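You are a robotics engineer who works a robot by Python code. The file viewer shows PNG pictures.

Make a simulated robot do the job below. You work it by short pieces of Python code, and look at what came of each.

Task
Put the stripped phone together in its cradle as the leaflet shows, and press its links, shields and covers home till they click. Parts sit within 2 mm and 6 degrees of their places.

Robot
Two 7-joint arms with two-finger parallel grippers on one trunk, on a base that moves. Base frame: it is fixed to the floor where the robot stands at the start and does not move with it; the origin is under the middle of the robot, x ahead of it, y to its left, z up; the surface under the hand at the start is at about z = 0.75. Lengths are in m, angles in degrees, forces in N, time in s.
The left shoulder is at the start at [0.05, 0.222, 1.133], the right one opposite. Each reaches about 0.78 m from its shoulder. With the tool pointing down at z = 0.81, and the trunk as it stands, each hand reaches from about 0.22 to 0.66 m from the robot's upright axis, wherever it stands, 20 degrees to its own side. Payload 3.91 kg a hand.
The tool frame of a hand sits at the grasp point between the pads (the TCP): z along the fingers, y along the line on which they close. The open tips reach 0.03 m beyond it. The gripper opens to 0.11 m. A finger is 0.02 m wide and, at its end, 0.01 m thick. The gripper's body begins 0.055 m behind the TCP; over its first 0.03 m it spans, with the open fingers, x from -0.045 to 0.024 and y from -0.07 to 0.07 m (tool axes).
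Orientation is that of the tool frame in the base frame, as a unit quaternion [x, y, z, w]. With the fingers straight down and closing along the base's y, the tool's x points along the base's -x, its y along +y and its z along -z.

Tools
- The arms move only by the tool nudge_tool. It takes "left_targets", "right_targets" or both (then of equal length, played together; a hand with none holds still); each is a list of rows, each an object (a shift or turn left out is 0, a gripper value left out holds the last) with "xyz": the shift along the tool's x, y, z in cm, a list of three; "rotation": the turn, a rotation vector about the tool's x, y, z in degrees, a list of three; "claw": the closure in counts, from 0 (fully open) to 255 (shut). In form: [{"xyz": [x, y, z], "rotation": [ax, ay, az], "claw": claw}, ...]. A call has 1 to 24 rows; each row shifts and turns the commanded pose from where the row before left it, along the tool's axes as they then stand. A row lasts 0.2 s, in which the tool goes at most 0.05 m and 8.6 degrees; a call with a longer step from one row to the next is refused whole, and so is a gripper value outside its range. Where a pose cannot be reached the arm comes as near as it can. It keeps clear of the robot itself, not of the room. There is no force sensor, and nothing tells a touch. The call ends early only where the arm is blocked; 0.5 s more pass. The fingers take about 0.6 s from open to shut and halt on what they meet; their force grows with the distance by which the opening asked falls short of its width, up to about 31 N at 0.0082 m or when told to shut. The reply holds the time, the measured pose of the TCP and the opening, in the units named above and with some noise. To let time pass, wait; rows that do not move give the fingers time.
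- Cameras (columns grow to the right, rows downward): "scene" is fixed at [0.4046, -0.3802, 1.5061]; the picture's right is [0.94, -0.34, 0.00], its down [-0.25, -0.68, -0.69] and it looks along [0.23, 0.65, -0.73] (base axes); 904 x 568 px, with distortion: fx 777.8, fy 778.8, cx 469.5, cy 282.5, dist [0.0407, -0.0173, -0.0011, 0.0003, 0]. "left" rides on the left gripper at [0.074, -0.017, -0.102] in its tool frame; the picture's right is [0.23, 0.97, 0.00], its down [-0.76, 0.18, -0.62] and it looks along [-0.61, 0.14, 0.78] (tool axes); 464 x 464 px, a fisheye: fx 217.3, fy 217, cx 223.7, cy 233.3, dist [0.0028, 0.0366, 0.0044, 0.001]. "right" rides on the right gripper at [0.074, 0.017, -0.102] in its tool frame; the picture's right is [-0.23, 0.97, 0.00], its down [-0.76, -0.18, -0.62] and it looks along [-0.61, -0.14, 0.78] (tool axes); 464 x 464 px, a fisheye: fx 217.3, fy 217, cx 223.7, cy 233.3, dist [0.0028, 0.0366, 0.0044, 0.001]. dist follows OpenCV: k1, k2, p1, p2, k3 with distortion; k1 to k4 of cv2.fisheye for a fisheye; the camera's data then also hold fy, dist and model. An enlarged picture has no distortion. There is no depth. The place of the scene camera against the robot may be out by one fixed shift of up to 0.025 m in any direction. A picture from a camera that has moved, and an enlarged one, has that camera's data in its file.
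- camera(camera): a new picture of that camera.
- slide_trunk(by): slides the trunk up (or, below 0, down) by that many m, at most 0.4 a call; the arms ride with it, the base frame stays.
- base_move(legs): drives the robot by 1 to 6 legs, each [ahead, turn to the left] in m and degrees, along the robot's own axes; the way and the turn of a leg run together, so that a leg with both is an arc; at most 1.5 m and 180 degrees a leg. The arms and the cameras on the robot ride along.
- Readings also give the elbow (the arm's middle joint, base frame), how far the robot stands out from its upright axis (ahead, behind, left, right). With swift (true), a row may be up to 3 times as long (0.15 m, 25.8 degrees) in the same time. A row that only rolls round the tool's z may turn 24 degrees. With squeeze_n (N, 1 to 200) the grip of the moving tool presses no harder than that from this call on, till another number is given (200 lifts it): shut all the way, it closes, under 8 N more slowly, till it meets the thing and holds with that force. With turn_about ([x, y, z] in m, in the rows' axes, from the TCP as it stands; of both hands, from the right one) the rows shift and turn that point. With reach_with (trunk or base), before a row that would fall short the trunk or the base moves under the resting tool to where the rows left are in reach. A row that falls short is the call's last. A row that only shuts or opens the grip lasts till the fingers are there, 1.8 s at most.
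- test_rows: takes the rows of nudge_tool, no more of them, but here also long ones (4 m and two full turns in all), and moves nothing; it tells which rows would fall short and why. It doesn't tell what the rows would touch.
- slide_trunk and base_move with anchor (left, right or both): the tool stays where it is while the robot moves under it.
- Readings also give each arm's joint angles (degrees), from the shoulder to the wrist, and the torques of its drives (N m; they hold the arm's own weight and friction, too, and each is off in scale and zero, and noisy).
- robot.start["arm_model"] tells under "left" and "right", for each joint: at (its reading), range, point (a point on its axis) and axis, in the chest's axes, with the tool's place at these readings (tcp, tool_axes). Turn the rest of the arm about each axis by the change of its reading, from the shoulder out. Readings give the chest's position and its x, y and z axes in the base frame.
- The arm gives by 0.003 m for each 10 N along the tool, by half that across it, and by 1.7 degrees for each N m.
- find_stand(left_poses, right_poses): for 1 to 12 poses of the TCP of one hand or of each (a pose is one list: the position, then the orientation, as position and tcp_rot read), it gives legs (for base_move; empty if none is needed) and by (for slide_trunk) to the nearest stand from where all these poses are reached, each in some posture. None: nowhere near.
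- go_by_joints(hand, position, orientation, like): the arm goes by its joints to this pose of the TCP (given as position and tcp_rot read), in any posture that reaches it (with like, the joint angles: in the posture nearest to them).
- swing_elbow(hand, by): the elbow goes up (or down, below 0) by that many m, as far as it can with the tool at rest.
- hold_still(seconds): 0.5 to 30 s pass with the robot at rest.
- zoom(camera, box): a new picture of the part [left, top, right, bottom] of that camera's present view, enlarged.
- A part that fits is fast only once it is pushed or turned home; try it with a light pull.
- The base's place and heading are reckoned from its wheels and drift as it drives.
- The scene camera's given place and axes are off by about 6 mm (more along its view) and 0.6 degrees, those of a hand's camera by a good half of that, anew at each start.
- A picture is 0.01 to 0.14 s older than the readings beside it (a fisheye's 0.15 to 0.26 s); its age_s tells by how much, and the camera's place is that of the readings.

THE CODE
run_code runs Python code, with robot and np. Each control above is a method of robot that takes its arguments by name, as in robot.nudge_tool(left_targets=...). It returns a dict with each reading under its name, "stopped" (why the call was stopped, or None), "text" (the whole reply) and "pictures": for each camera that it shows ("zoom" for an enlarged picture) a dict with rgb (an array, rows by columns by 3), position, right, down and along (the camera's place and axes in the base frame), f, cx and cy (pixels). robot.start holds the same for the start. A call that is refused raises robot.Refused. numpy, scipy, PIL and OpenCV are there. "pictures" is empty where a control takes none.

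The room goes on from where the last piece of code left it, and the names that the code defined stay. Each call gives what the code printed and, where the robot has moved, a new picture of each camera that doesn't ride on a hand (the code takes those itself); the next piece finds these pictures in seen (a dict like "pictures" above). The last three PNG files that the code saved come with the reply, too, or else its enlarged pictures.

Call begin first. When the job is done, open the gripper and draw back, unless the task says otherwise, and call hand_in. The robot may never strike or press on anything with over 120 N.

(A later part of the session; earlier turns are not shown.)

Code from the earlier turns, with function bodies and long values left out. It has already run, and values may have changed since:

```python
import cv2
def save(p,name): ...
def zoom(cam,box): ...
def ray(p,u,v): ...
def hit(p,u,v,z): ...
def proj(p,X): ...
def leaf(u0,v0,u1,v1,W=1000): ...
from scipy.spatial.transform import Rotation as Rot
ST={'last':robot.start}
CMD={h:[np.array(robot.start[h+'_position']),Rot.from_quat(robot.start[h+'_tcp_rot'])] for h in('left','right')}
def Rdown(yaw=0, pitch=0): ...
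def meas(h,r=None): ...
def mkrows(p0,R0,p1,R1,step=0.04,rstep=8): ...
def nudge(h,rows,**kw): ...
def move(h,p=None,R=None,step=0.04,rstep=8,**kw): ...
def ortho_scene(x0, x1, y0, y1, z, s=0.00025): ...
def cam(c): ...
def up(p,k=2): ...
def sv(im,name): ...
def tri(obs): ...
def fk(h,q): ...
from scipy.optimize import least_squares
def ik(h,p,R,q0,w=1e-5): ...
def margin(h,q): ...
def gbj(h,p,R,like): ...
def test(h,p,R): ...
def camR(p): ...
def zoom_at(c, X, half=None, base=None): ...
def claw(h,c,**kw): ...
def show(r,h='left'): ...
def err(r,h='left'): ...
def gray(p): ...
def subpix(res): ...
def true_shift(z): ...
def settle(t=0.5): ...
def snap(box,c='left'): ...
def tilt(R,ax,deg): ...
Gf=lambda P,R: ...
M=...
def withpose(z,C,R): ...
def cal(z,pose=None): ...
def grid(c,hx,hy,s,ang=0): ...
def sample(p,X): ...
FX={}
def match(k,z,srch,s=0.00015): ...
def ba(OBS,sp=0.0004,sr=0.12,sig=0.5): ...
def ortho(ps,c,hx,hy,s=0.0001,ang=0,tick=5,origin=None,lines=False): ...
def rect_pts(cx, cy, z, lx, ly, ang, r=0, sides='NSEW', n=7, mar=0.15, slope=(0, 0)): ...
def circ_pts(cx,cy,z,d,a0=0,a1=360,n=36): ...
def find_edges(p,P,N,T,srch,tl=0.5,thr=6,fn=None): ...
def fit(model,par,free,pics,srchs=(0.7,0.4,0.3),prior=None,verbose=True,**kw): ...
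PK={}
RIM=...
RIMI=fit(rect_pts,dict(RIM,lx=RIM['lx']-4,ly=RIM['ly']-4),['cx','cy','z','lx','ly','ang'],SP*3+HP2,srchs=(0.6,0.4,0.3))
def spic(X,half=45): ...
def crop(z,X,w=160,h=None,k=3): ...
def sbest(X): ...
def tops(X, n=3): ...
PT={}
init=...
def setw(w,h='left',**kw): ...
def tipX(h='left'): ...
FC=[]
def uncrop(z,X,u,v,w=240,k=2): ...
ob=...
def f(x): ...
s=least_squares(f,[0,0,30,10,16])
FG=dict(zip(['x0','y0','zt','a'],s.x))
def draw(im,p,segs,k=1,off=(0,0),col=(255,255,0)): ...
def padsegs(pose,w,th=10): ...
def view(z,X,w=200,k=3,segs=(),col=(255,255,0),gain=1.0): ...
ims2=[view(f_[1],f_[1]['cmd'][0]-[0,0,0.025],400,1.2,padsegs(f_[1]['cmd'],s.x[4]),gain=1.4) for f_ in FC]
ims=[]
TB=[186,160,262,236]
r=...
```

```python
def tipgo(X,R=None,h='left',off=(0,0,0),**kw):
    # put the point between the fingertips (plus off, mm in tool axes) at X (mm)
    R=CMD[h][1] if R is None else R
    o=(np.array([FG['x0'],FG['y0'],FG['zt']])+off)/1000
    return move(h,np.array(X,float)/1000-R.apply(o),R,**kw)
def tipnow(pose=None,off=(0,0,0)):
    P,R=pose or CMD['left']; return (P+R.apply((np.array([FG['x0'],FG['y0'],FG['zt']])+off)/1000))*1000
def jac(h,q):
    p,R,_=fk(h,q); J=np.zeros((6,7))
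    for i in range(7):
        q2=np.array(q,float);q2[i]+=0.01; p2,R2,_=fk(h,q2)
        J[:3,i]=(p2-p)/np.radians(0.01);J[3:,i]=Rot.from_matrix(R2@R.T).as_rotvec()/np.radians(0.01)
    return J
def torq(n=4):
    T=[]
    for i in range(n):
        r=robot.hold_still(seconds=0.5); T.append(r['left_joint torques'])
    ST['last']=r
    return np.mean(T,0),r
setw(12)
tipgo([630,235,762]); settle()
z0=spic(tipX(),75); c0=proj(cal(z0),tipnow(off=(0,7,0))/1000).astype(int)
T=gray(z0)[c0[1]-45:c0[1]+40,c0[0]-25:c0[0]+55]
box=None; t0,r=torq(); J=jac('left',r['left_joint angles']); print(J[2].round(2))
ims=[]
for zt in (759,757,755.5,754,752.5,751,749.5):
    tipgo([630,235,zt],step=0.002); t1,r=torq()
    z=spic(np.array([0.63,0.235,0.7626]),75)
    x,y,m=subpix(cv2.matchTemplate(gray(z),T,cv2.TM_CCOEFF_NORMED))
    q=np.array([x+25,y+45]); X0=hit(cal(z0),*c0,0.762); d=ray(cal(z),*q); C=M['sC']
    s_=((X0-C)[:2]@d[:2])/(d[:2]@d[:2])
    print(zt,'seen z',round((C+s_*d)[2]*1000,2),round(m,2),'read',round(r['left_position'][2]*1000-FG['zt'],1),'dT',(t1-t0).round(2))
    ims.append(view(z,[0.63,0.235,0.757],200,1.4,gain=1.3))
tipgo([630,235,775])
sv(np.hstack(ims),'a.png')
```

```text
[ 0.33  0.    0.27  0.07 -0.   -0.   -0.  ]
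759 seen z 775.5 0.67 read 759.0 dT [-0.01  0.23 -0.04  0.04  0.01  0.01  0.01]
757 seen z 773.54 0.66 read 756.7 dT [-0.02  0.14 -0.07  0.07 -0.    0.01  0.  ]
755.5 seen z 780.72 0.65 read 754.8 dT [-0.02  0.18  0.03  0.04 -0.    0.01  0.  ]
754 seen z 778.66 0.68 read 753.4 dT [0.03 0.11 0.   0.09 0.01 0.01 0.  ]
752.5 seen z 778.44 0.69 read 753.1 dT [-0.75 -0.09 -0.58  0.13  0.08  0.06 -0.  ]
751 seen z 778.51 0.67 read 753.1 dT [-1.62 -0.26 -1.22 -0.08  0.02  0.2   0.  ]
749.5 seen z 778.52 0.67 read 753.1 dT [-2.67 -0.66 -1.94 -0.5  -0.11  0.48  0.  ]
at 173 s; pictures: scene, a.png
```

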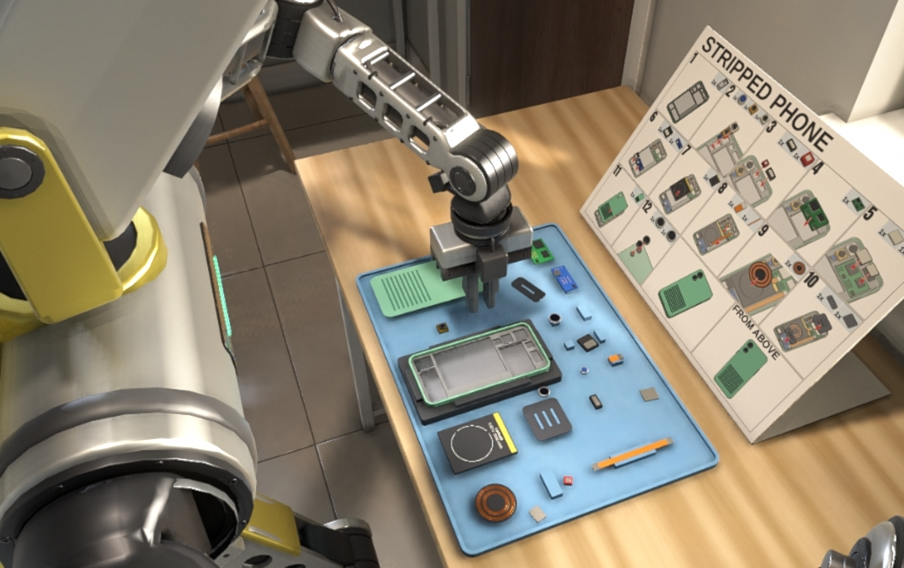

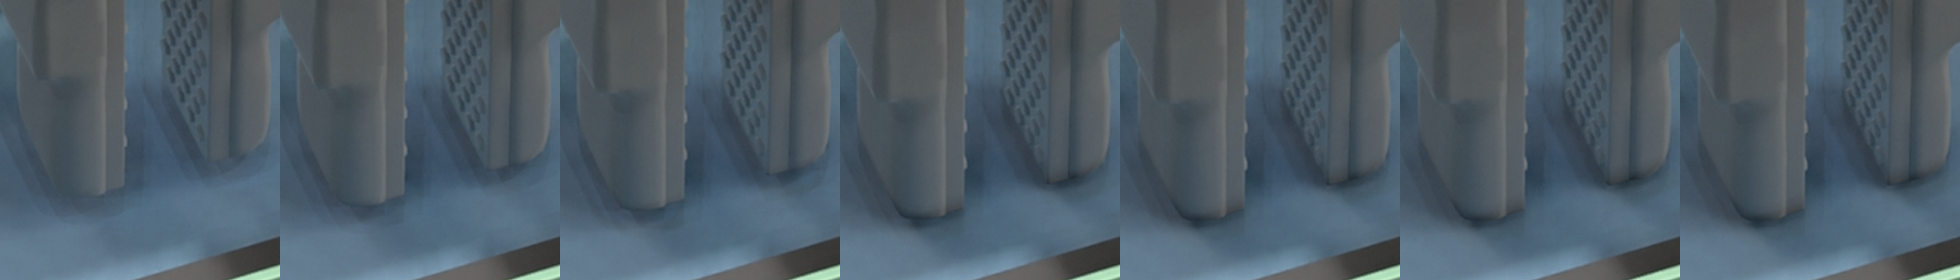

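```python
ZM=753.3; ZL=770.7; ZF=768.6; PA=1.0
def rect_segs(cx,cy,z,lx,ly,ang,**kw):
    ca,sa=np.cos(np.radians(ang)),np.sin(np.radians(ang))
    C=[np.array([cx+ca*a*lx/2-sa*b*ly/2,cy+sa*a*lx/2+ca*b*ly/2,z])/1000 for a,b in((1,1),(1,-1),(-1,-1),(-1,1))]
    return [(C[i],C[(i+1)%4]) for i in range(4)]
def circ_segs(cx,cy,z,d,**kw):
    P,_,_=circ_pts(cx,cy,z,d); return [(P[i],P[(i+1)%len(P)]) for i in range(len(P))]
def segs_of(m): return circ_segs(**m) if 'd' in m else rect_segs(**m)
def hpic(X=None,half=38):
    X=tipnow()/1000 if X is None else np.array(X)
    P,R=CMD['left']; b=dict(f=217.3,fy=217.0,cx=223.7,cy=233.3,dist=[0.0028,0.0366,0.0044,0.001],model='fisheye')
    u,v=proj(withpose(b,P+R.apply(M['t']),R*M['R']),X)
    u=np.clip(u,half,464-half);v=np.clip(v,half,464-half)
    return snap([int(u-half),int(v-half),int(u-half)+2*half,int(v-half)+2*half])
def look(X=None,half=38):
    X=tipnow()/1000 if X is None else np.array(X)/1000
    return hpic(X,half),spic(X,75)
def width(): return ST['last']['left_width']*1000
def pair(zh,zs,X=None,models=(),name='a.png',fingers=True,ws=220,wh=400,gain=1.4):
    X=tipnow()/1000 if X is None else np.array(X)/1000
    S=[s for m in models for s in segs_of(m)]
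    a=view(zh,X,wh,880/wh,S,gain=gain);b=view(zs,X,ws,880/ws,S,gain=gain)
    if fingers:
        F=padsegs(zh.get('pose') or zh['cmd'],width()+2)
        for im,z,w in((a,zh,wh),(b,zs,ws)):
            p=cal(z);k=880/w;draw(im,p,F,k,(proj(p,X)-w/2)*k,(255,80,255))
    sv(np.hstack([a[:879,:879],b[:879,:879]]),name)
def wait_grip(n=8):
    w=None
    for i in range(n):
        r=settle()
        if w is not None and abs(r['left_width']-w)<0.00011: break
        w=r['left_width']
    return r['left_width']*1000
def grip(F=3):
    claw('left',255,squeeze_n=F); return wait_grip()
def opento(w,F=None):
    setw(w,**({'squeeze_n':F} if F else {})); return wait_grip()
tipgo([630,235,800]); opento(14,10)
b=PT['blu']
tipgo([b['cx'],b['cy']+1.2,800],Rdown(-89)); tipgo([b['cx'],b['cy']+1.2,762]);tipgo([b['cx'],b['cy']+1.2,756.0],step=0.003); settle()
zh,zs=look(); pair(zh,zs,models=[b])
```

```text
at 179 s; pictures: scene, a.png
```

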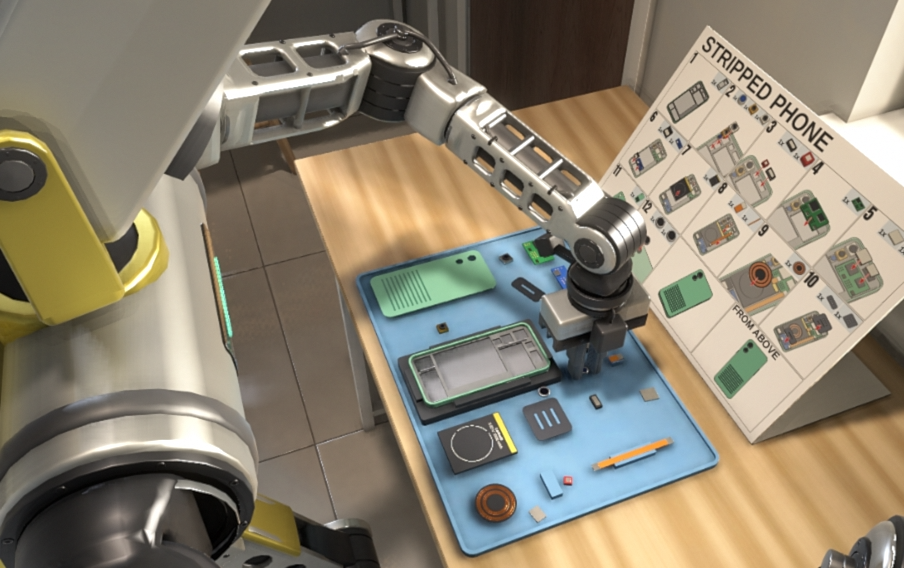

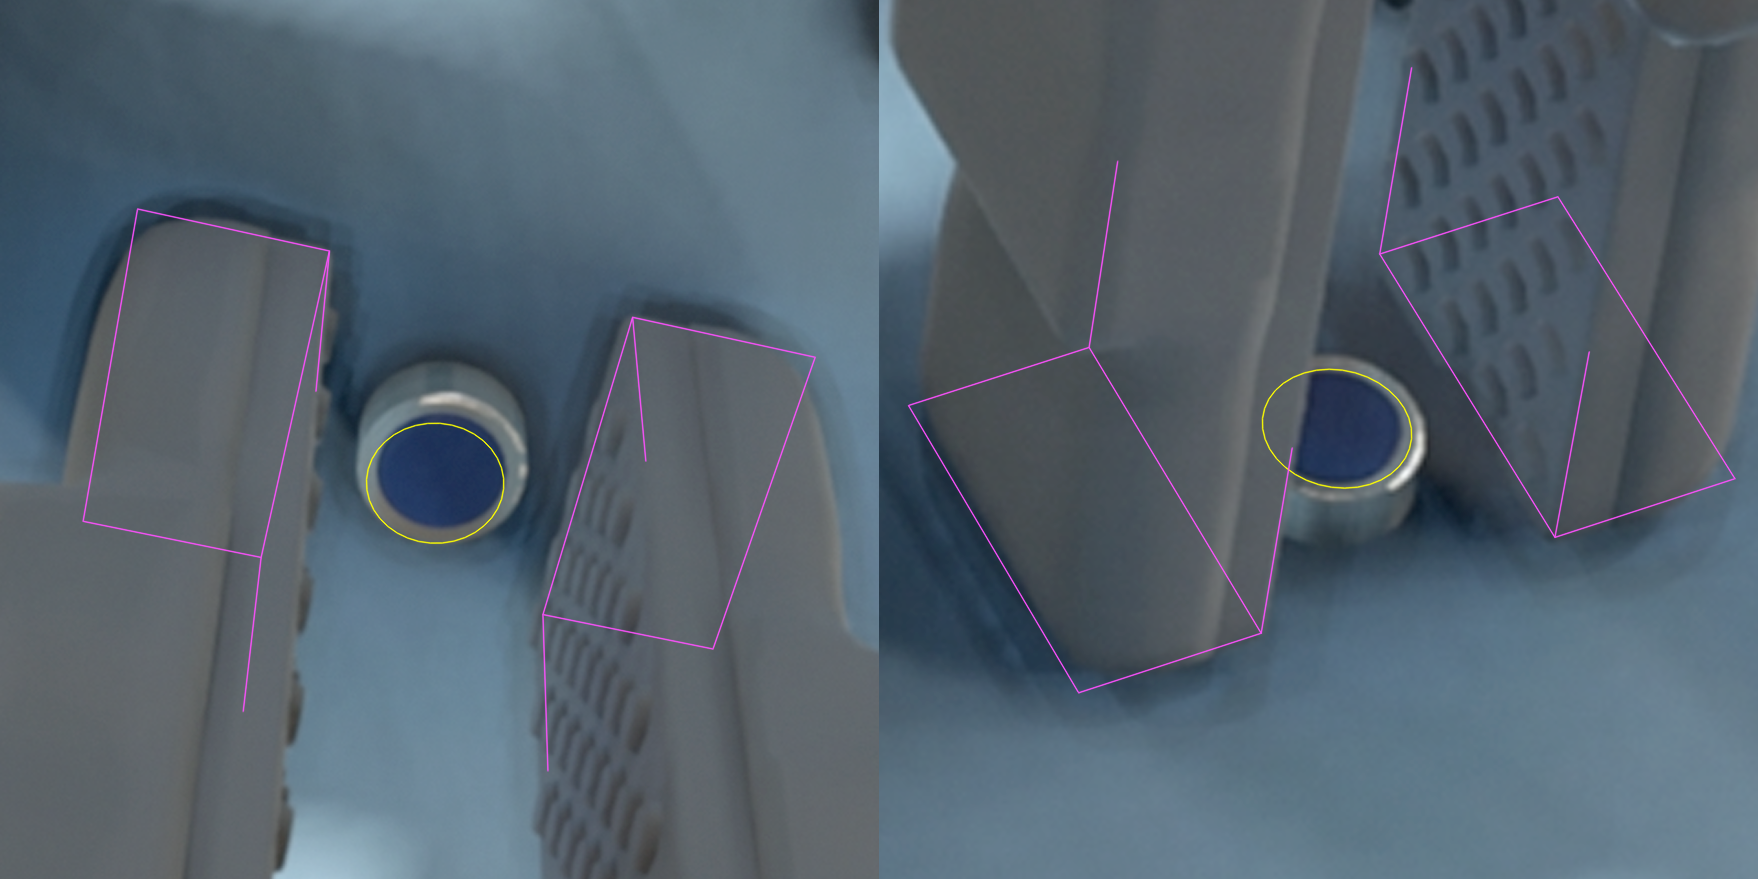

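```python
zh0,zs0=zh,zs
b=PT['blu']=fit(circ_pts,dict(PT['blu'],d=6.6),['cx','cy','z','d'],[sbest(FX['blu'])]*2+tops(FX['blu'],5),srchs=(0.3,0.25,0.25),fn=lambda im:im[...,0]-im[...,2])
print(grip(3))
zh,zs=look(); pair(zh,zs,models=[b])
```

```text
{'cx': 715.47, 'cy': 108.53, 'z': 758.4, 'd': 6.83} n 151 med 0.032
8.3
at 181 s; pictures: scene, a.png
```

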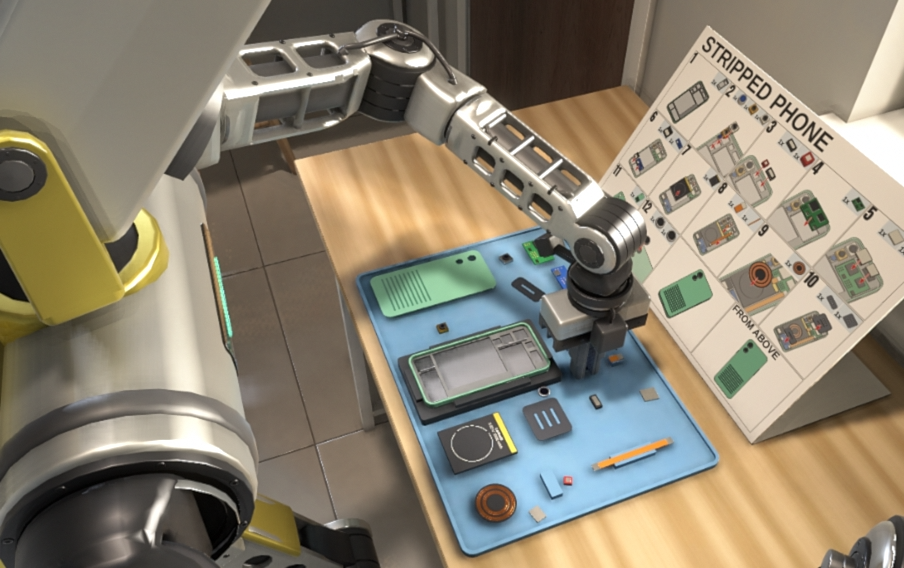

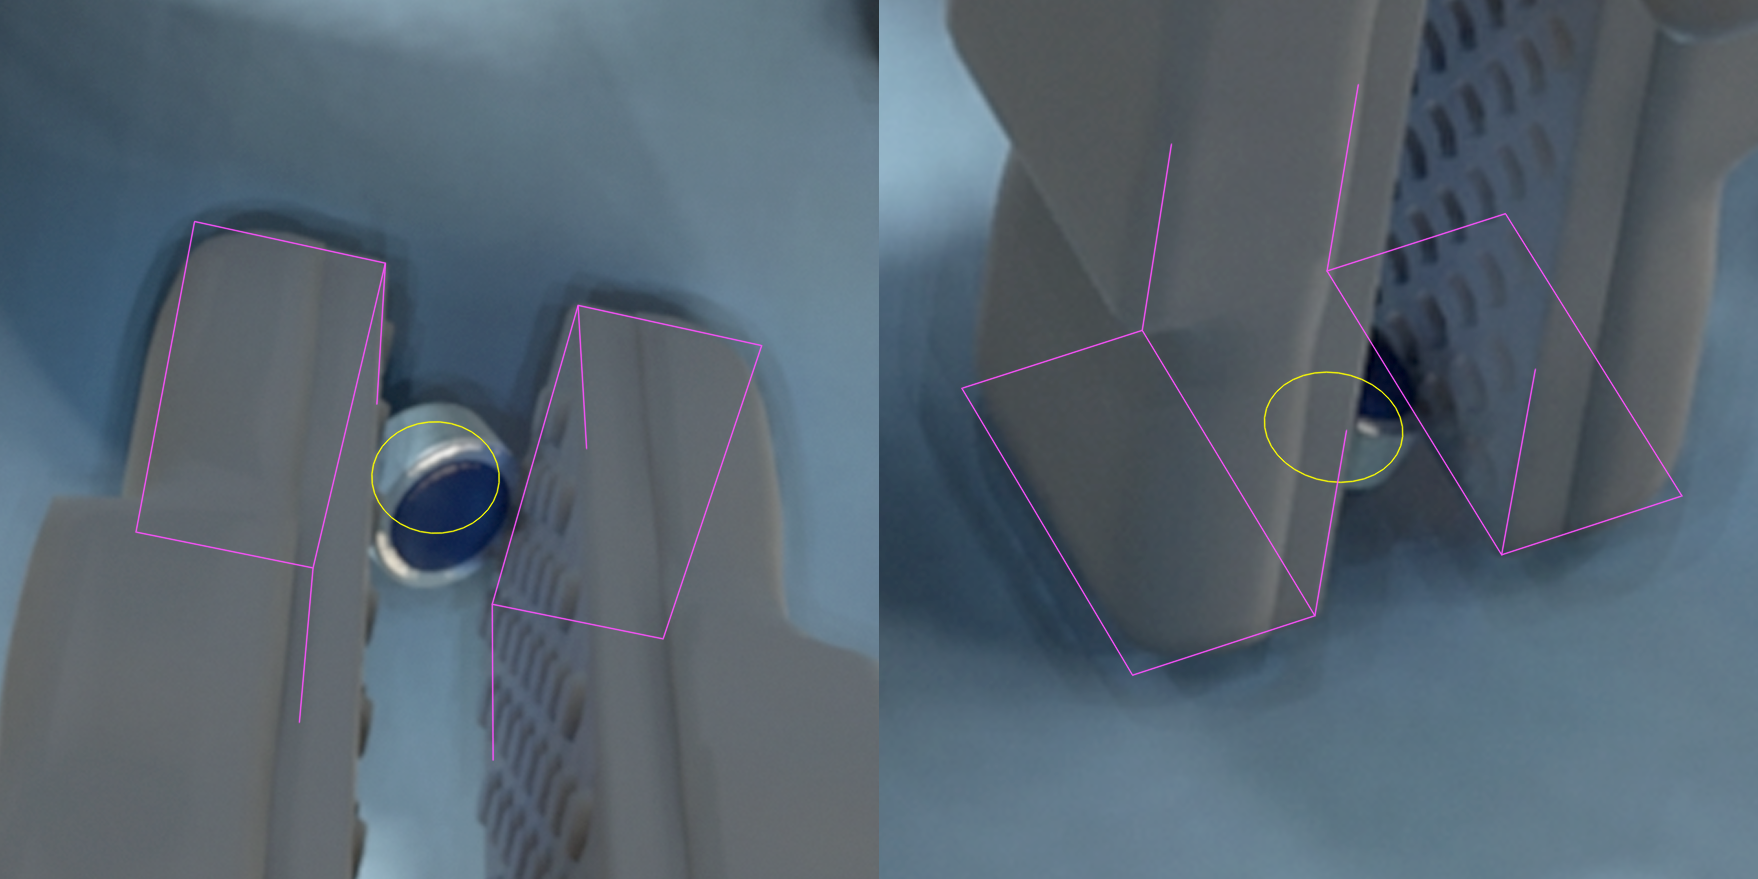

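```python
r=robot.hold_still(seconds=1); print(r['left_width'])
print(opento(14,3))
zh,zs=look(); pair(zh,zs,models=[b])
```

```text
0.0083
13.299999999999999
at 184 s; pictures: scene, a.png
```

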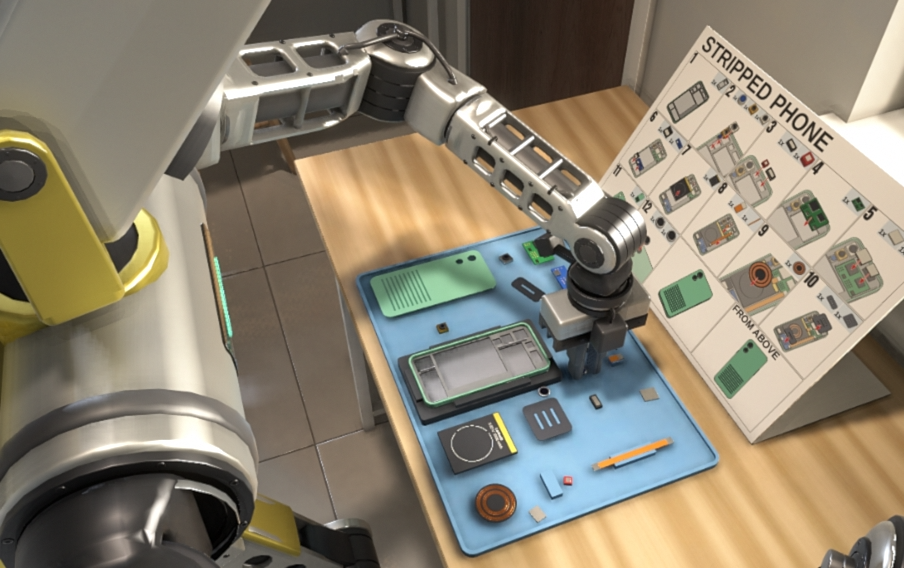

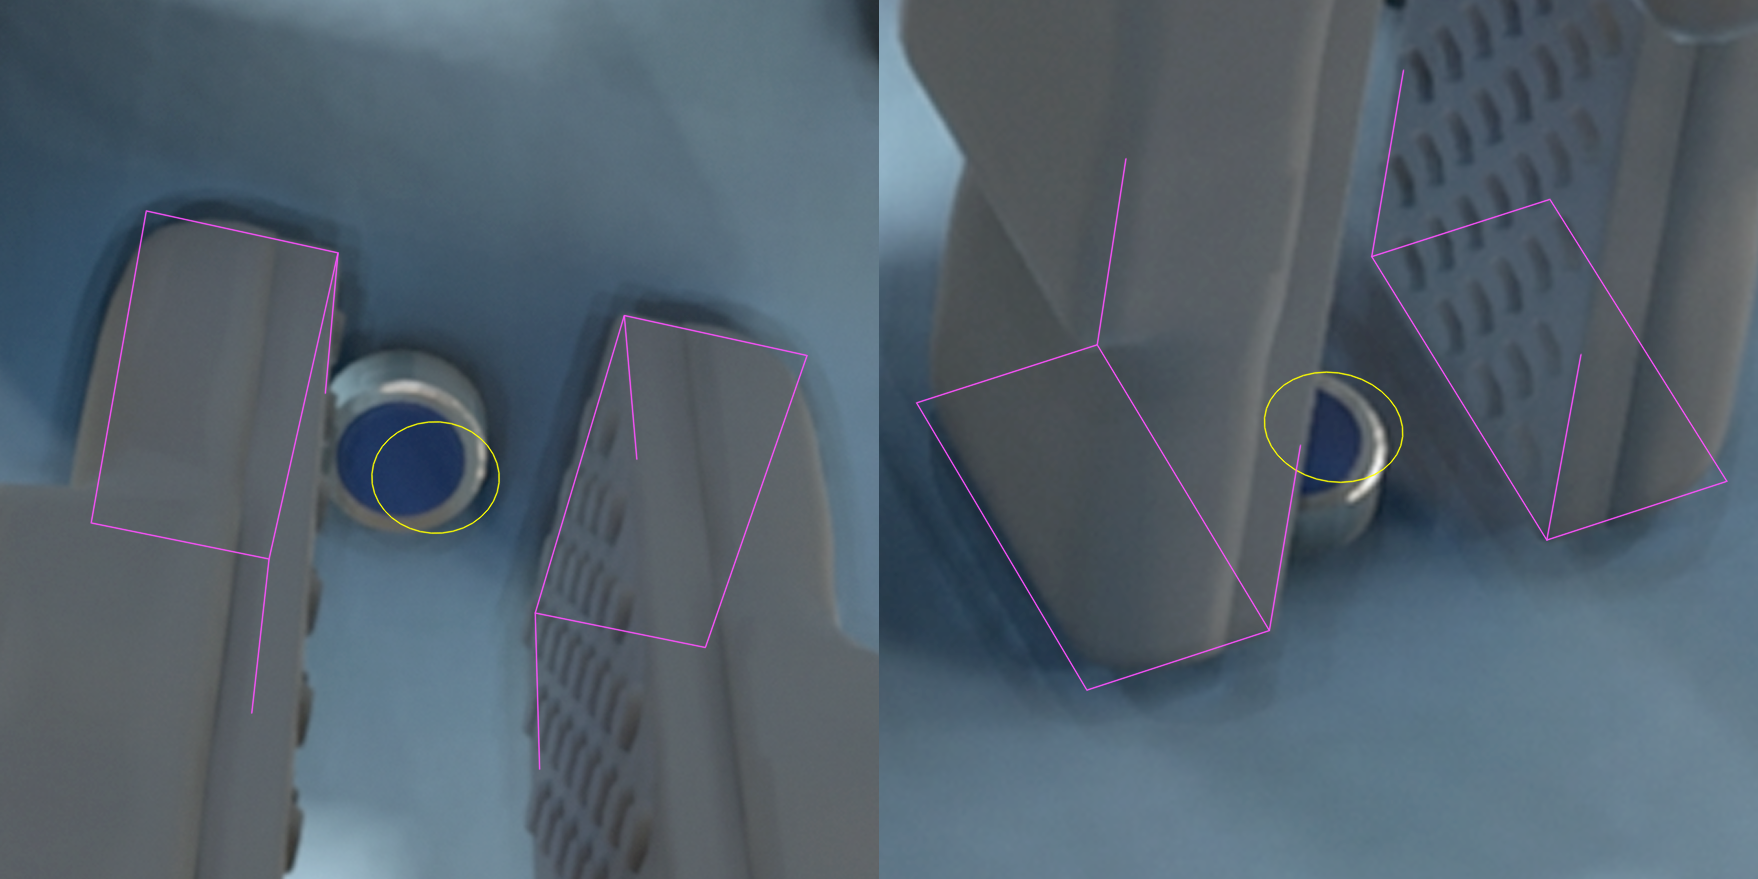

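```python
fblue=lambda im:im[...,0]-im[...,2]
def intool(m,pose):
    P,R=pose; return R.inv().apply(np.array([m['cx'],m['cy'],m['z']])-tipnow(pose))
m=fit(circ_pts,dict(b,cx=b['cx']-1.7,cy=b['cy']+1.4),['cx','cy'],[zh],srchs=(1.0,0.4,0.25),fn=fblue); o=intool(m,zh['cmd']); print(o)
T=tipnow()+CMD['left'][1].apply([o[0]+1.2,o[1],0])
tipgo(T); settle()
ims=[]
for w,F in ((9.5,10),(6,2)):
    print(opento(w,F)); zh=hpic()
    m=fit(circ_pts,m if 0 else dict(m,**dict(zip(['cx','cy'],(tipnow()+CMD['left'][1].apply([-1.2,0,0]))[:2]))),['cx','cy','d'],[zh],srchs=(1.0,0.4,0.25),fn=fblue); print(intool(m,zh['cmd']))
    ims.append(view(zh,tipnow()/1000,280,3,padsegs(zh['cmd'],width()+2)+segs_of(m),gain=1.4))
sv(np.hstack(ims),'a.png')
```

```text
{'cx': 713.42, 'cy': 109.12} n 35 med 0.021
[-0.3125 -2.0994 -2.4001]
10.5
{'cx': 713.18, 'cy': 109.12, 'd': 6.81} n 32 med 0.017
[-1.1995 -0.2457 -2.4001]
7.8
{'cx': 713.17, 'cy': 109.36, 'd': 6.83} n 26 med 0.017
[-0.9606 -0.25   -2.4001]
at 188 s; pictures: scene, a.png
```

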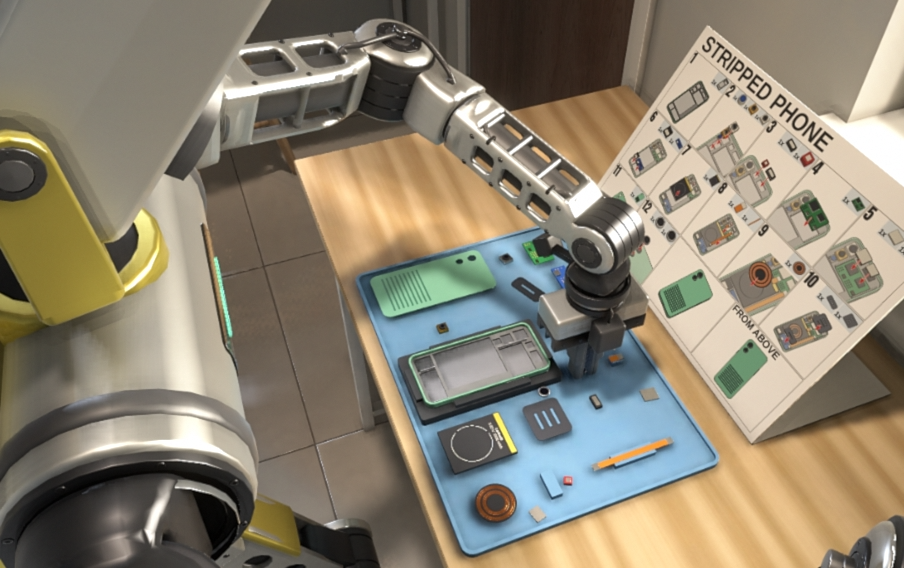

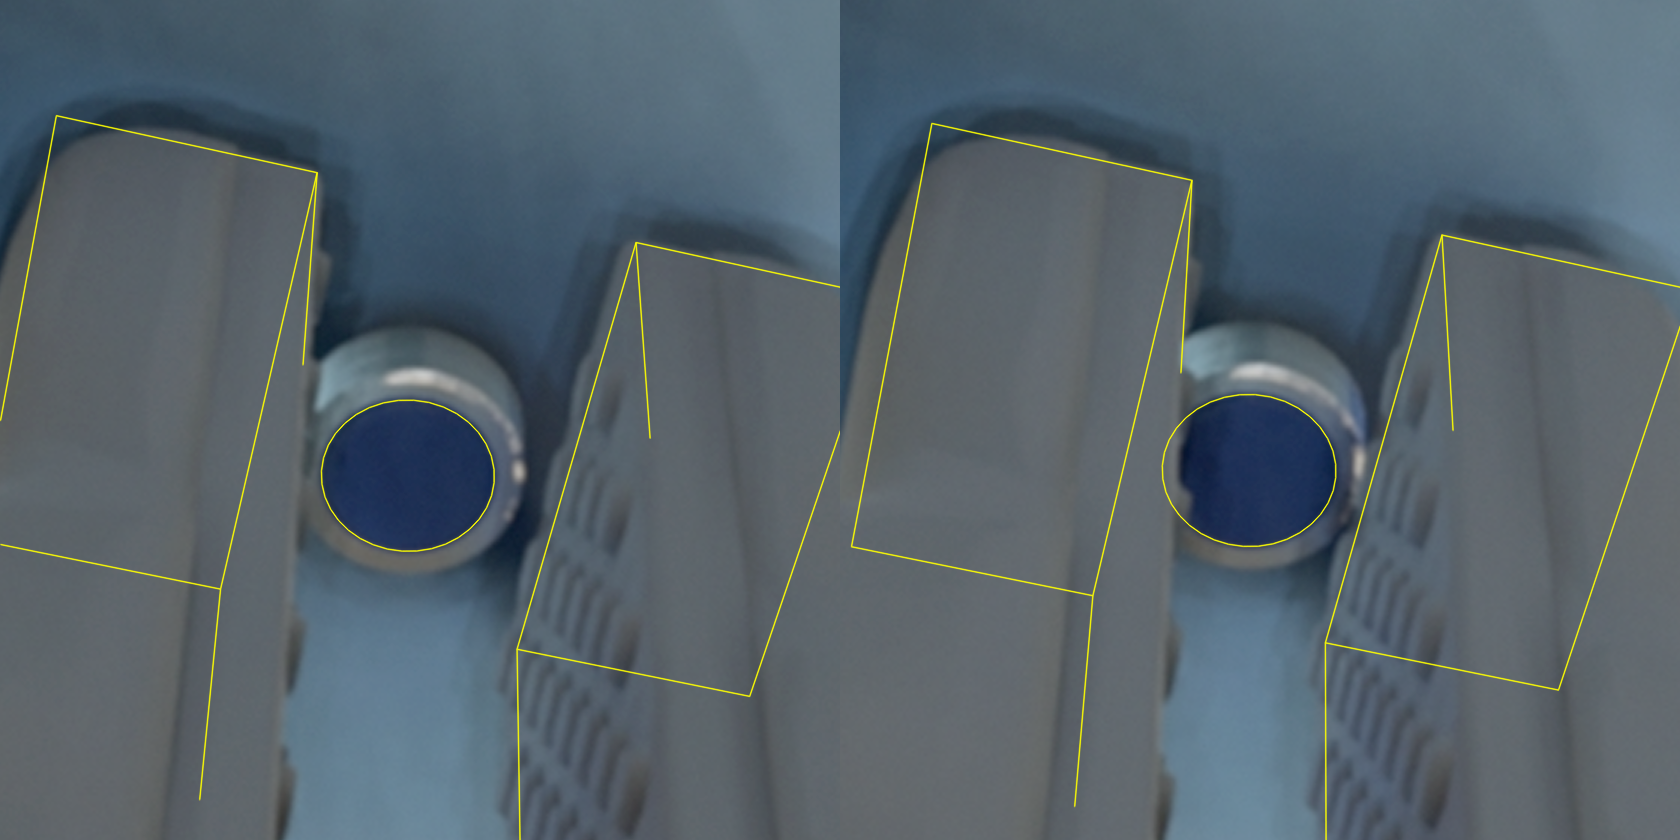

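```python
print(opento(3,3)); zh=hpic()
m=fit(circ_pts,m,['cx','cy','d'],[zh],srchs=(0.6,0.4,0.25),fn=fblue); o=intool(m,zh['cmd']); print(o)
ims=[view(zh,tipnow()/1000,280,3,segs_of(m),gain=1.4)]
zs_pick=spic(tipX(),75); zh_pick=zh
tipgo(tipnow()+[0,0,8],step=0.003); r=settle(); print(width())
zh,zs=look()
X=tipnow()+CMD['left'][1].apply(o); m2=fit(circ_pts,dict(m,cx=X[0],cy=X[1],z=X[2]),['cx','cy','d'],[zh],srchs=(0.6,0.4,0.25),fn=fblue);print(intool(m2,zh['cmd']))
pair(zh,zs,models=[m2],wh=280)
```

```text
7.8
{'cx': 713.17, 'cy': 109.37, 'd': 6.88} n 26 med 0.03
[-0.949  -0.2447 -2.4001]
7.8
{'cx': 713.15, 'cy': 109.37, 'd': 6.86} n 22 med 0.017
[-0.9462 -0.2694 -2.4001]
at 191 s; pictures: scene, a.png
```

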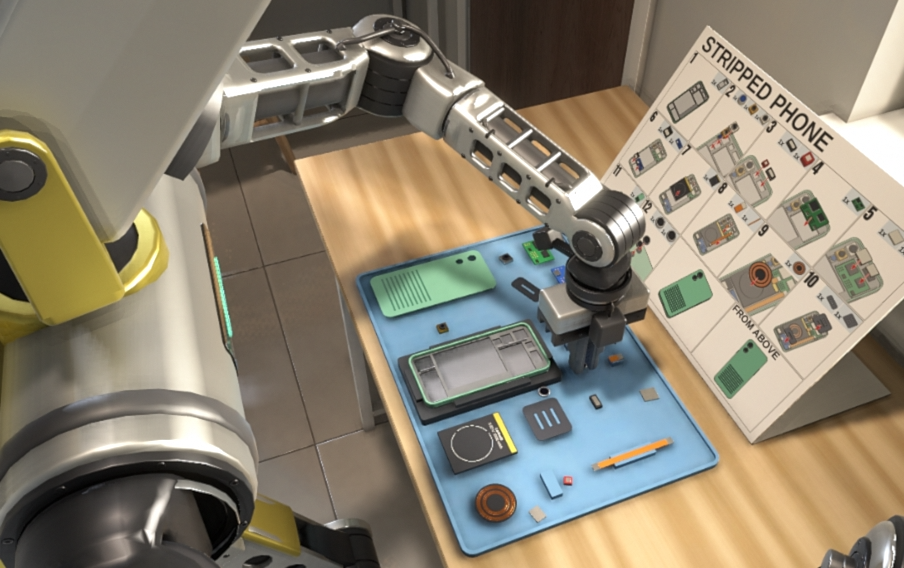

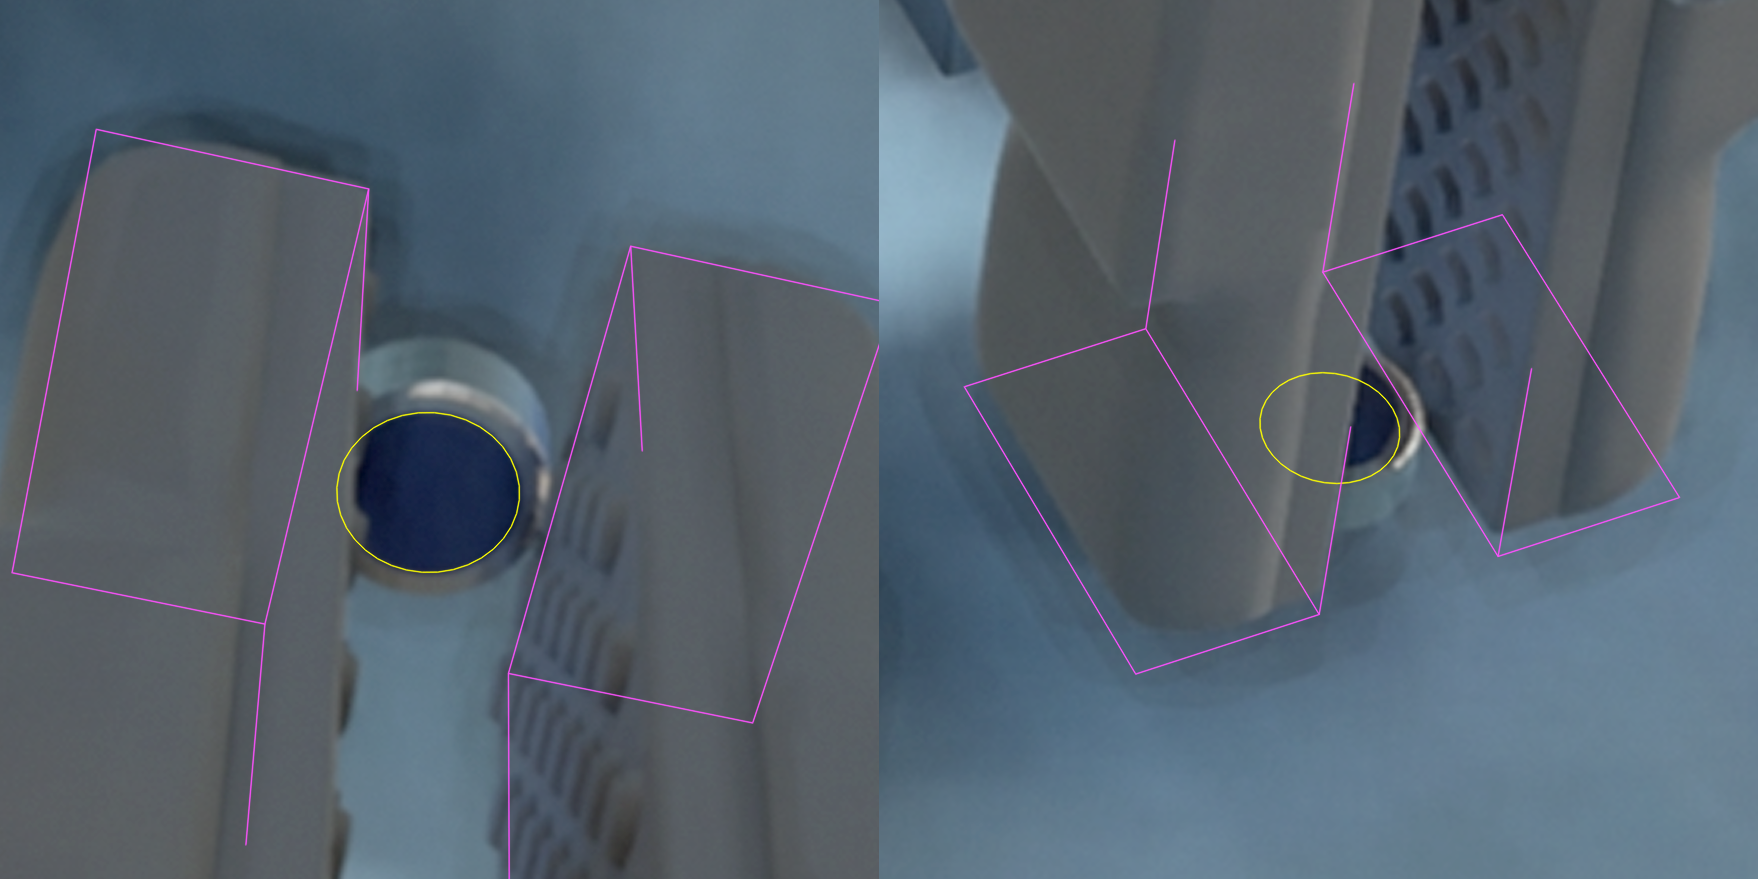

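```python
FG['y0']=0.1; GO=1.5
def Rz(a): return Rot.from_euler('z',a,degrees=True)
def pw(u,v,z=0):  # phone frame (mm) -> world (mm)
    return np.array([597.1,151.55,z])+Rz(PA).apply([u,v,0])
def wp(x,y): return Rz(-PA).apply([x-597.1,y-151.55,0])[:2]
PK['spk'].update(ly=19.5,cy=174.55); PK['main']['z']=ZL
for k in PK: print(k,wp(PK[k]['cx'],PK[k]['cy']).round(2))
def box(c,R,half): return (np.array(c,float),R,np.array(half,float))
def pbox(u,v,z0,z1,lu,lv): return box(pw(u,v,(z0+z1)/2),Rz(PA),[lu/2,lv/2,(z1-z0)/2])
RAILS=[(49.4,13.45,38),(49.4,-33.65,38),(-59.9,13.3,18),(-59.9,-33.7,18)]
OCC={'w1':pbox(0,37,765,775.4,150,1.9),'w2':pbox(0,-37,765,775.4,150,1.9),'w3':pbox(77,0,765,775.4,1.9,70),'w4':pbox(-77,0,765,775.4,1.9,70)}
for i,(u,v,l) in enumerate(RAILS): OCC['r%d'%i]=pbox(u,v,770,773.75,l,1.0)
def dens(m,sp=2.0,sides='NSEW',r=0.8):
    o=[]
    for s in sides:
        L=(m['ly'] if s in'NS' else m['lx'])-2*r
        o.append(rect_pts(m['cx'],m['cy'],m['z'],m['lx'],m['ly'],m['ang'],r=r,sides=s,n=max(2,int(L/sp)+1),mar=0.0))
    return tuple(np.vstack(a) for a in zip(*o))
STAT={k:dens(dict(PK[k],z=ZL,ang=PA),2.0 if PK[k]['lx']<20 else 3.0,r=1.2) for k in PK}
STAT['rimo']=dens(RIM,3.0,r=10); STAT['rimi']=dens(RIMI,3.0,r=9)
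def blocked(C,X,boxes):
    # X (n,3) mm, C mm
    out=np.zeros(len(X),bool); D=C-X; D/=np.linalg.norm(D,axis=1,keepdims=True); O=X+D*0.25
    for c,R,h in boxes:
        o=R.inv().apply(O-c); d=R.inv().apply(D); d=np.where(np.abs(d)<1e-9,1e-9,d)
        t1=(-h-o)/d;t2=(h-o)/d
        out|=(np.minimum(t1,t2).max(1)<np.maximum(t1,t2).min(1))&(np.maximum(t1,t2).min(1)>0)
    return out
def fboxes(pose,w,m=0.0):
    R=pose[1]; B=[]
    for s in(-1,1):
        B.append(box(tipnow(pose,(0,s*(w/2+5),-10)),R,[9.7+m,5+m,10+m]))
        B.append(box(tipnow(pose,(0,s*(w/2+7.2),-55)),R,[10.5+m,8+m,36+m]))
    B.append(box(tipnow(pose,(-4,0,-100)),R,[30,72,22])); B.append(box(tipnow(pose,(-33,0,-95)),R,[14,20,25]))
    return B
def finger_pts(w):
    # in tip frame, mm
    P=[];N=[];T=[];a=FG['a']
    for s in(-1,1):
        for x in np.linspace(-a+1,a-1,8): P.append([x,s*w/2,0]);N.append([0,-s*.707,.707]);T.append([1,0,0])
        for sx in(-1,1):
            for y in (0.7,1.4,2.1,2.6): P.append([sx*a,s*(w/2+y),0]);N.append([sx*.707,0,.707]);T.append([0,1,0])
            for z in (0.8,1.5,2.2): P.append([sx*a,s*w/2,-z]);N.append([sx*.707,-s*.707,0]);T.append([0,0,1])
    return np.array(P,float),np.array(N,float),np.array(T,float)
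def vnorm(C,X,N,T):
    d=X-C;d/=np.linalg.norm(d,axis=1,keepdims=True); n=np.cross(d,T); n/=np.maximum(np.linalg.norm(n,axis=1,keepdims=True),1e-9)
    return n*np.sign((n*N).sum(1)+1e-9)[:,None]
def coarse(p,X,N,rng=1.5,fn=None):
    # best image-plane shift (mm, world vector) of the points X (mm)
    im=cv2.GaussianBlur(p['rgb'].astype(np.float32),(0,0),1.0)
    if fn: im=fn(im)[...,None]
    gx=cv2.Sobel(im,-1,1,0).reshape(im.shape);gy=cv2.Sobel(im,-1,0,1).reshape(im.shape)
    q=proj(p,X/1000); n=proj(p,(X+0.2*N)/1000)-q; n/=np.linalg.norm(n,axis=1,keepdims=True)
    d=X.mean(0)-p['position']*1000; d/=np.linalg.norm(d); e1=np.cross(d,p['down']);e1/=np.linalg.norm(e1);e2=np.cross(d,e1)
    j1=proj(p,(X+e1)/1000)-q;j2=proj(p,(X+e2)/1000)-q; best=(-1e9,0,0); h,w=im.shape[:2]
    for a in np.arange(-rng,rng+.01,0.12):
        for b in np.arange(-rng,rng+.01,0.12):
            u=np.round(q+a*j1+b*j2).astype(int); x=np.clip(u[:,0],0,w-1);y=np.clip(u[:,1],0,h-1)
            g=gx[y,x]*n[:,:1]+gy[y,x]*n[:,1:]
            g=np.maximum(g[:,0],0) if fn else np.linalg.norm(g,axis=1)
            sc=np.sqrt(np.minimum(g,150)).mean()*(1-0.04*(a*a+b*b))
            if sc>best[0]: best=(sc,a,b)
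    return best[1]*e1+best[2]*e2
HELD={}
def partpose(pose,H=None):
    H=H or HELD; return tipnow(pose,H['t']),pose[1]*H['R']
def est(pics,H=None,pfree=(0,0,0,0,0,0),stat=None,use_f=True,verbose=True,rng=1.5):
    """pfree: prior sd for the part in the tool (x,y,z mm; rx,ry,rz deg); 0 = fixed"""
    P0,R0=[z for z in pics if z['cam']!='scene'][0]['cmd']; T0=tipnow((P0,R0)); w=width()+GO
    ofs=np.array([FG['x0'],FG['y0'],FG['zt']])
    st=[STAT[k] for k in (stat if stat is not None else STAT)]
    SPn=[np.vstack([s[i] for s in st]) for i in range(3)] if st else None
    FP=finger_pts(w); pf=np.array(pfree,float)
    def state(x):
        R=Rot.from_rotvec(np.radians(x[3:6]))*R0; pose=((T0+x[:3]-R.apply(ofs))/1000,R)
        h=None
        if H: h=dict(H,t=H['t']+x[6:9]*pf[:3],R=Rot.from_rotvec(np.radians(x[9:12]*pf[3:]))*H['R'])
        return pose,h
    def pts(g,pose,h):
        if g=='s': return SPn[0]*1000,SPn[1],SPn[2]
        if g=='f': R=pose[1]; return tipnow(pose)+R.apply(FP[0]),R.apply(FP[1]),R.apply(FP[2])
        c,R=partpose(pose,h); return c+R.apply(h['pts'][0]*1000),R.apply(h['pts'][1]),R.apply(h['pts'][2])
    x=np.zeros(12)
    for it,srch in enumerate((0.4,0.4,0.3,0.25)):
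        pose,h=state(x); E=[]
        for z in pics:
            p=cal(z,pose); C=p['position']*1000; hand=z['cam']!='scene'
            for g in (['s'] if hand and st else [])+(['f'] if not hand and use_f else [])+(['p'] if H else []):
                X,N,T=pts(g,pose,h); V=vnorm(C,X,N,T)
                B=list(OCC.values())
                pb=[box(partpose(pose,h)[0]+partpose(pose,h)[1].apply(b_[0]),partpose(pose,h)[1],b_[1]) for b_ in H['boxes']] if H else []
                if g=='s': ok=~blocked(C,X,B); B=fboxes(pose,w,1.3)+[(c,R,hh+1) for c,R,hh in pb]; ok&=~blocked(C,X,B)
                elif g=='f': ok=~blocked(C,X+N*0.35+V*0.15,B+fboxes(pose,w,-0.25)+pb)
                else: B=B+fboxes(pose,w,0.0); ok=~blocked(C,X+V*0.35,B)&~blocked(C,X-V*0.35,B)&~blocked(C,X,H.get('self',lambda *a:[])(*partpose(pose,h)))
                q=proj(p,X/1000);hh,ww=z['rgb'].shape[:2]; ok&=(q[:,0]>6)&(q[:,0]<ww-6)&(q[:,1]>6)&(q[:,1]<hh-6)
                idx=np.where(ok)[0]
                if len(idx)<3: continue
                fn=H.get('fn') if g=='p' else None
                sh=np.zeros(3)
                if it==0 and not(g=='p' and hand and not pf.any()): sh=coarse(p,X[idx],V[idx],rng,fn)
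                F=find_edges(p,(X[idx]+sh)/1000,V[idx],T[idx],srch,fn=fn,tl=0.4,thr=8)
                if F: E.append((z,g,idx[[f[0] for f in F]],proj(p,np.array([f[1] for f in F]))))
        def res(x):
            pose,h=state(x); o=[]
            for z,g,idx,q in E:
                p=cal(z,pose); X,N,T=pts(g,pose,h); X=X[idx];T=T[idx]
                d=((q[:,:1]-p['cx'])/p['f'])*p['right']+((q[:,1:]-p['cy'])/p['f'])*p['down']+p['along']
                n=np.cross(d,T);n/=np.linalg.norm(n,axis=1,keepdims=True)
                o.append(((X-p['position']*1000)*n).sum(1))
            return o
        def f(x):
            r=np.concatenate(res(x))/0.08 if E else np.zeros(1); r=np.sign(r)*np.sqrt(np.log1p(r**2))*(0.6)
            return np.r_[r,x[:3]/0.7,x[3:6]/0.12,x[6:]]
        if it==0:
            x=least_squares(lambda x:np.r_[np.concatenate(res(x))/0.3 if E else 0,x[:3]/0.7,x[3:6]/0.12,x[6:]],x,loss='soft_l1').x
        s=least_squares(f,x); x=s.x
    pose,h=state(x); sd=np.sqrt(np.diag(np.linalg.inv(s.jac.T@s.jac)))
    for z in pics:
        if z['cam']!='scene': z['pose']=pose
    if verbose:
        print('  dtip',x[:3].round(2),'sd',sd[:3].round(2),'drot',x[3:6].round(2),[(z['cam'][0]+g,len(i),round(float(np.median(np.abs(r))),2)) for (z,g,i,q),r in zip(E,res(x))])
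        if H and pf.any(): print('  part in tool',h['t'].round(2),'dR',(x[9:]*pf[3:]).round(2),'sd',(sd[6:]*pf).round(2))
    EL['E']=E
    return pose,h
EL={}
def pmodel(pose,H=None):
    H=H or HELD; c,R=partpose(pose,H); return [(( c+R.apply(a*1000))/1000,(c+R.apply(b*1000))/1000) for a,b in H['segs']]
def showE(pics,pose,H=None,X=None,name='a.png',extra=(),ws=240,wh=464,gain=1.3):
    X=(tipnow(pose) if X is None else np.array(X))/1000; ims=[]
    S=(pmodel(pose,H) if H else [])+[s for m in extra for s in segs_of(m)]
    sz=min(950,1980//len(pics))
    for z in pics:
        w=ws if z['cam']=='scene' else wh; k=sz/w; p=cal(z)
        Xc=X if z['cam']=='scene' or wh<464 else hit(p,231.5,231.5,X[2])
        im=view(z,Xc,w,k,S,gain=gain); off=(proj(p,Xc)-w/2)*k
        draw(im,p,padsegs(pose,width()+GO),k,off,(255,80,255))
        for z2,g,i,q in EL.get('E',[]):
            if z2 is z:
                for a in q: cv2.circle(im,tuple(np.round((a+.5)*k-.5-off).astype(int)),1,(255,0,0),-1)
        ims.append(im[:sz-1,:sz-1])
    sv(np.hstack(ims),name)
HELD=dict(name='blu',t=np.array([-0.95,0.0,-2.4]),R=CMD['left'][1].inv()*Rz(PA),pts=circ_pts(0,0,0,6.84),fn=fblue,segs=circ_segs(0,0,0,6.84)+circ_segs(0,0,-5.1,9),boxes=[([0,0,-2.5],[4.5,4.5,2.5])],h=5.1)
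def partgo(X,Rp=None,H=None,**kw):
    H=H or HELD; R=(Rz(PA) if Rp is None else Rp)*H['R'].inv()
    return tipgo(X,R,off=H['t'],**kw)
tipgo(tipnow()+[0,0,30])
k=PK['blu']; partgo([k['cx'],k['cy'],800]); partgo([k['cx'],k['cy'],780]); partgo([k['cx'],k['cy'],ZL+5.1+2],step=0.003); settle()
zh,zs=look(); zw=hpic(tipnow()/1000+[0,0.012,0],75)
pose,h=est([zh,zw,zs],HELD,(0.5,0.2,0.4,0,0,0)); print(partpose(pose,h)[0],k)
showE([zh,zw,zs],pose,h,extra=[dict(k,z=ZL)])
```

```text
sil [63.71 23.99]
gold [45.76 24.  ]
blu [33.12 24.02]
red [67.69  4.98]
ear [ 67.64 -13.94]
main [44.77 -9.9 ]
bat [-10.15   6.04]
spk [-61.1   24.07]
sub [-61.07  -9.89]
  dtip [-0.01  0.29  0.45] sd [0.03 0.03 0.06] drot [-0.    0.1  -0.01] [('ls', 32, 0.09), ('lp', 24, 0.05), ('ls', 87, 0.06), ('lp', 24, 0.08), ('sf', 18, 0.05), ('sp', 19, 0.02)]
  part in tool [-1.01 -0.   -2.17] dR [0. 0. 0.] sd [0.05 0.04 0.08 0.   0.   0.  ]
[629.7837 176.3654 778.0132] {'cx': np.float64(629.7911726897447), 'cy': np.float64(176.13978059447444), 'z': np.float64(770.6892528809535), 'lx': np.float64(9.59003839394733), 'ly': np.float64(9.533001086374066), 'ang': np.float64(1.0514065139932223)}
at 194 s; pictures: scene, a.png
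```

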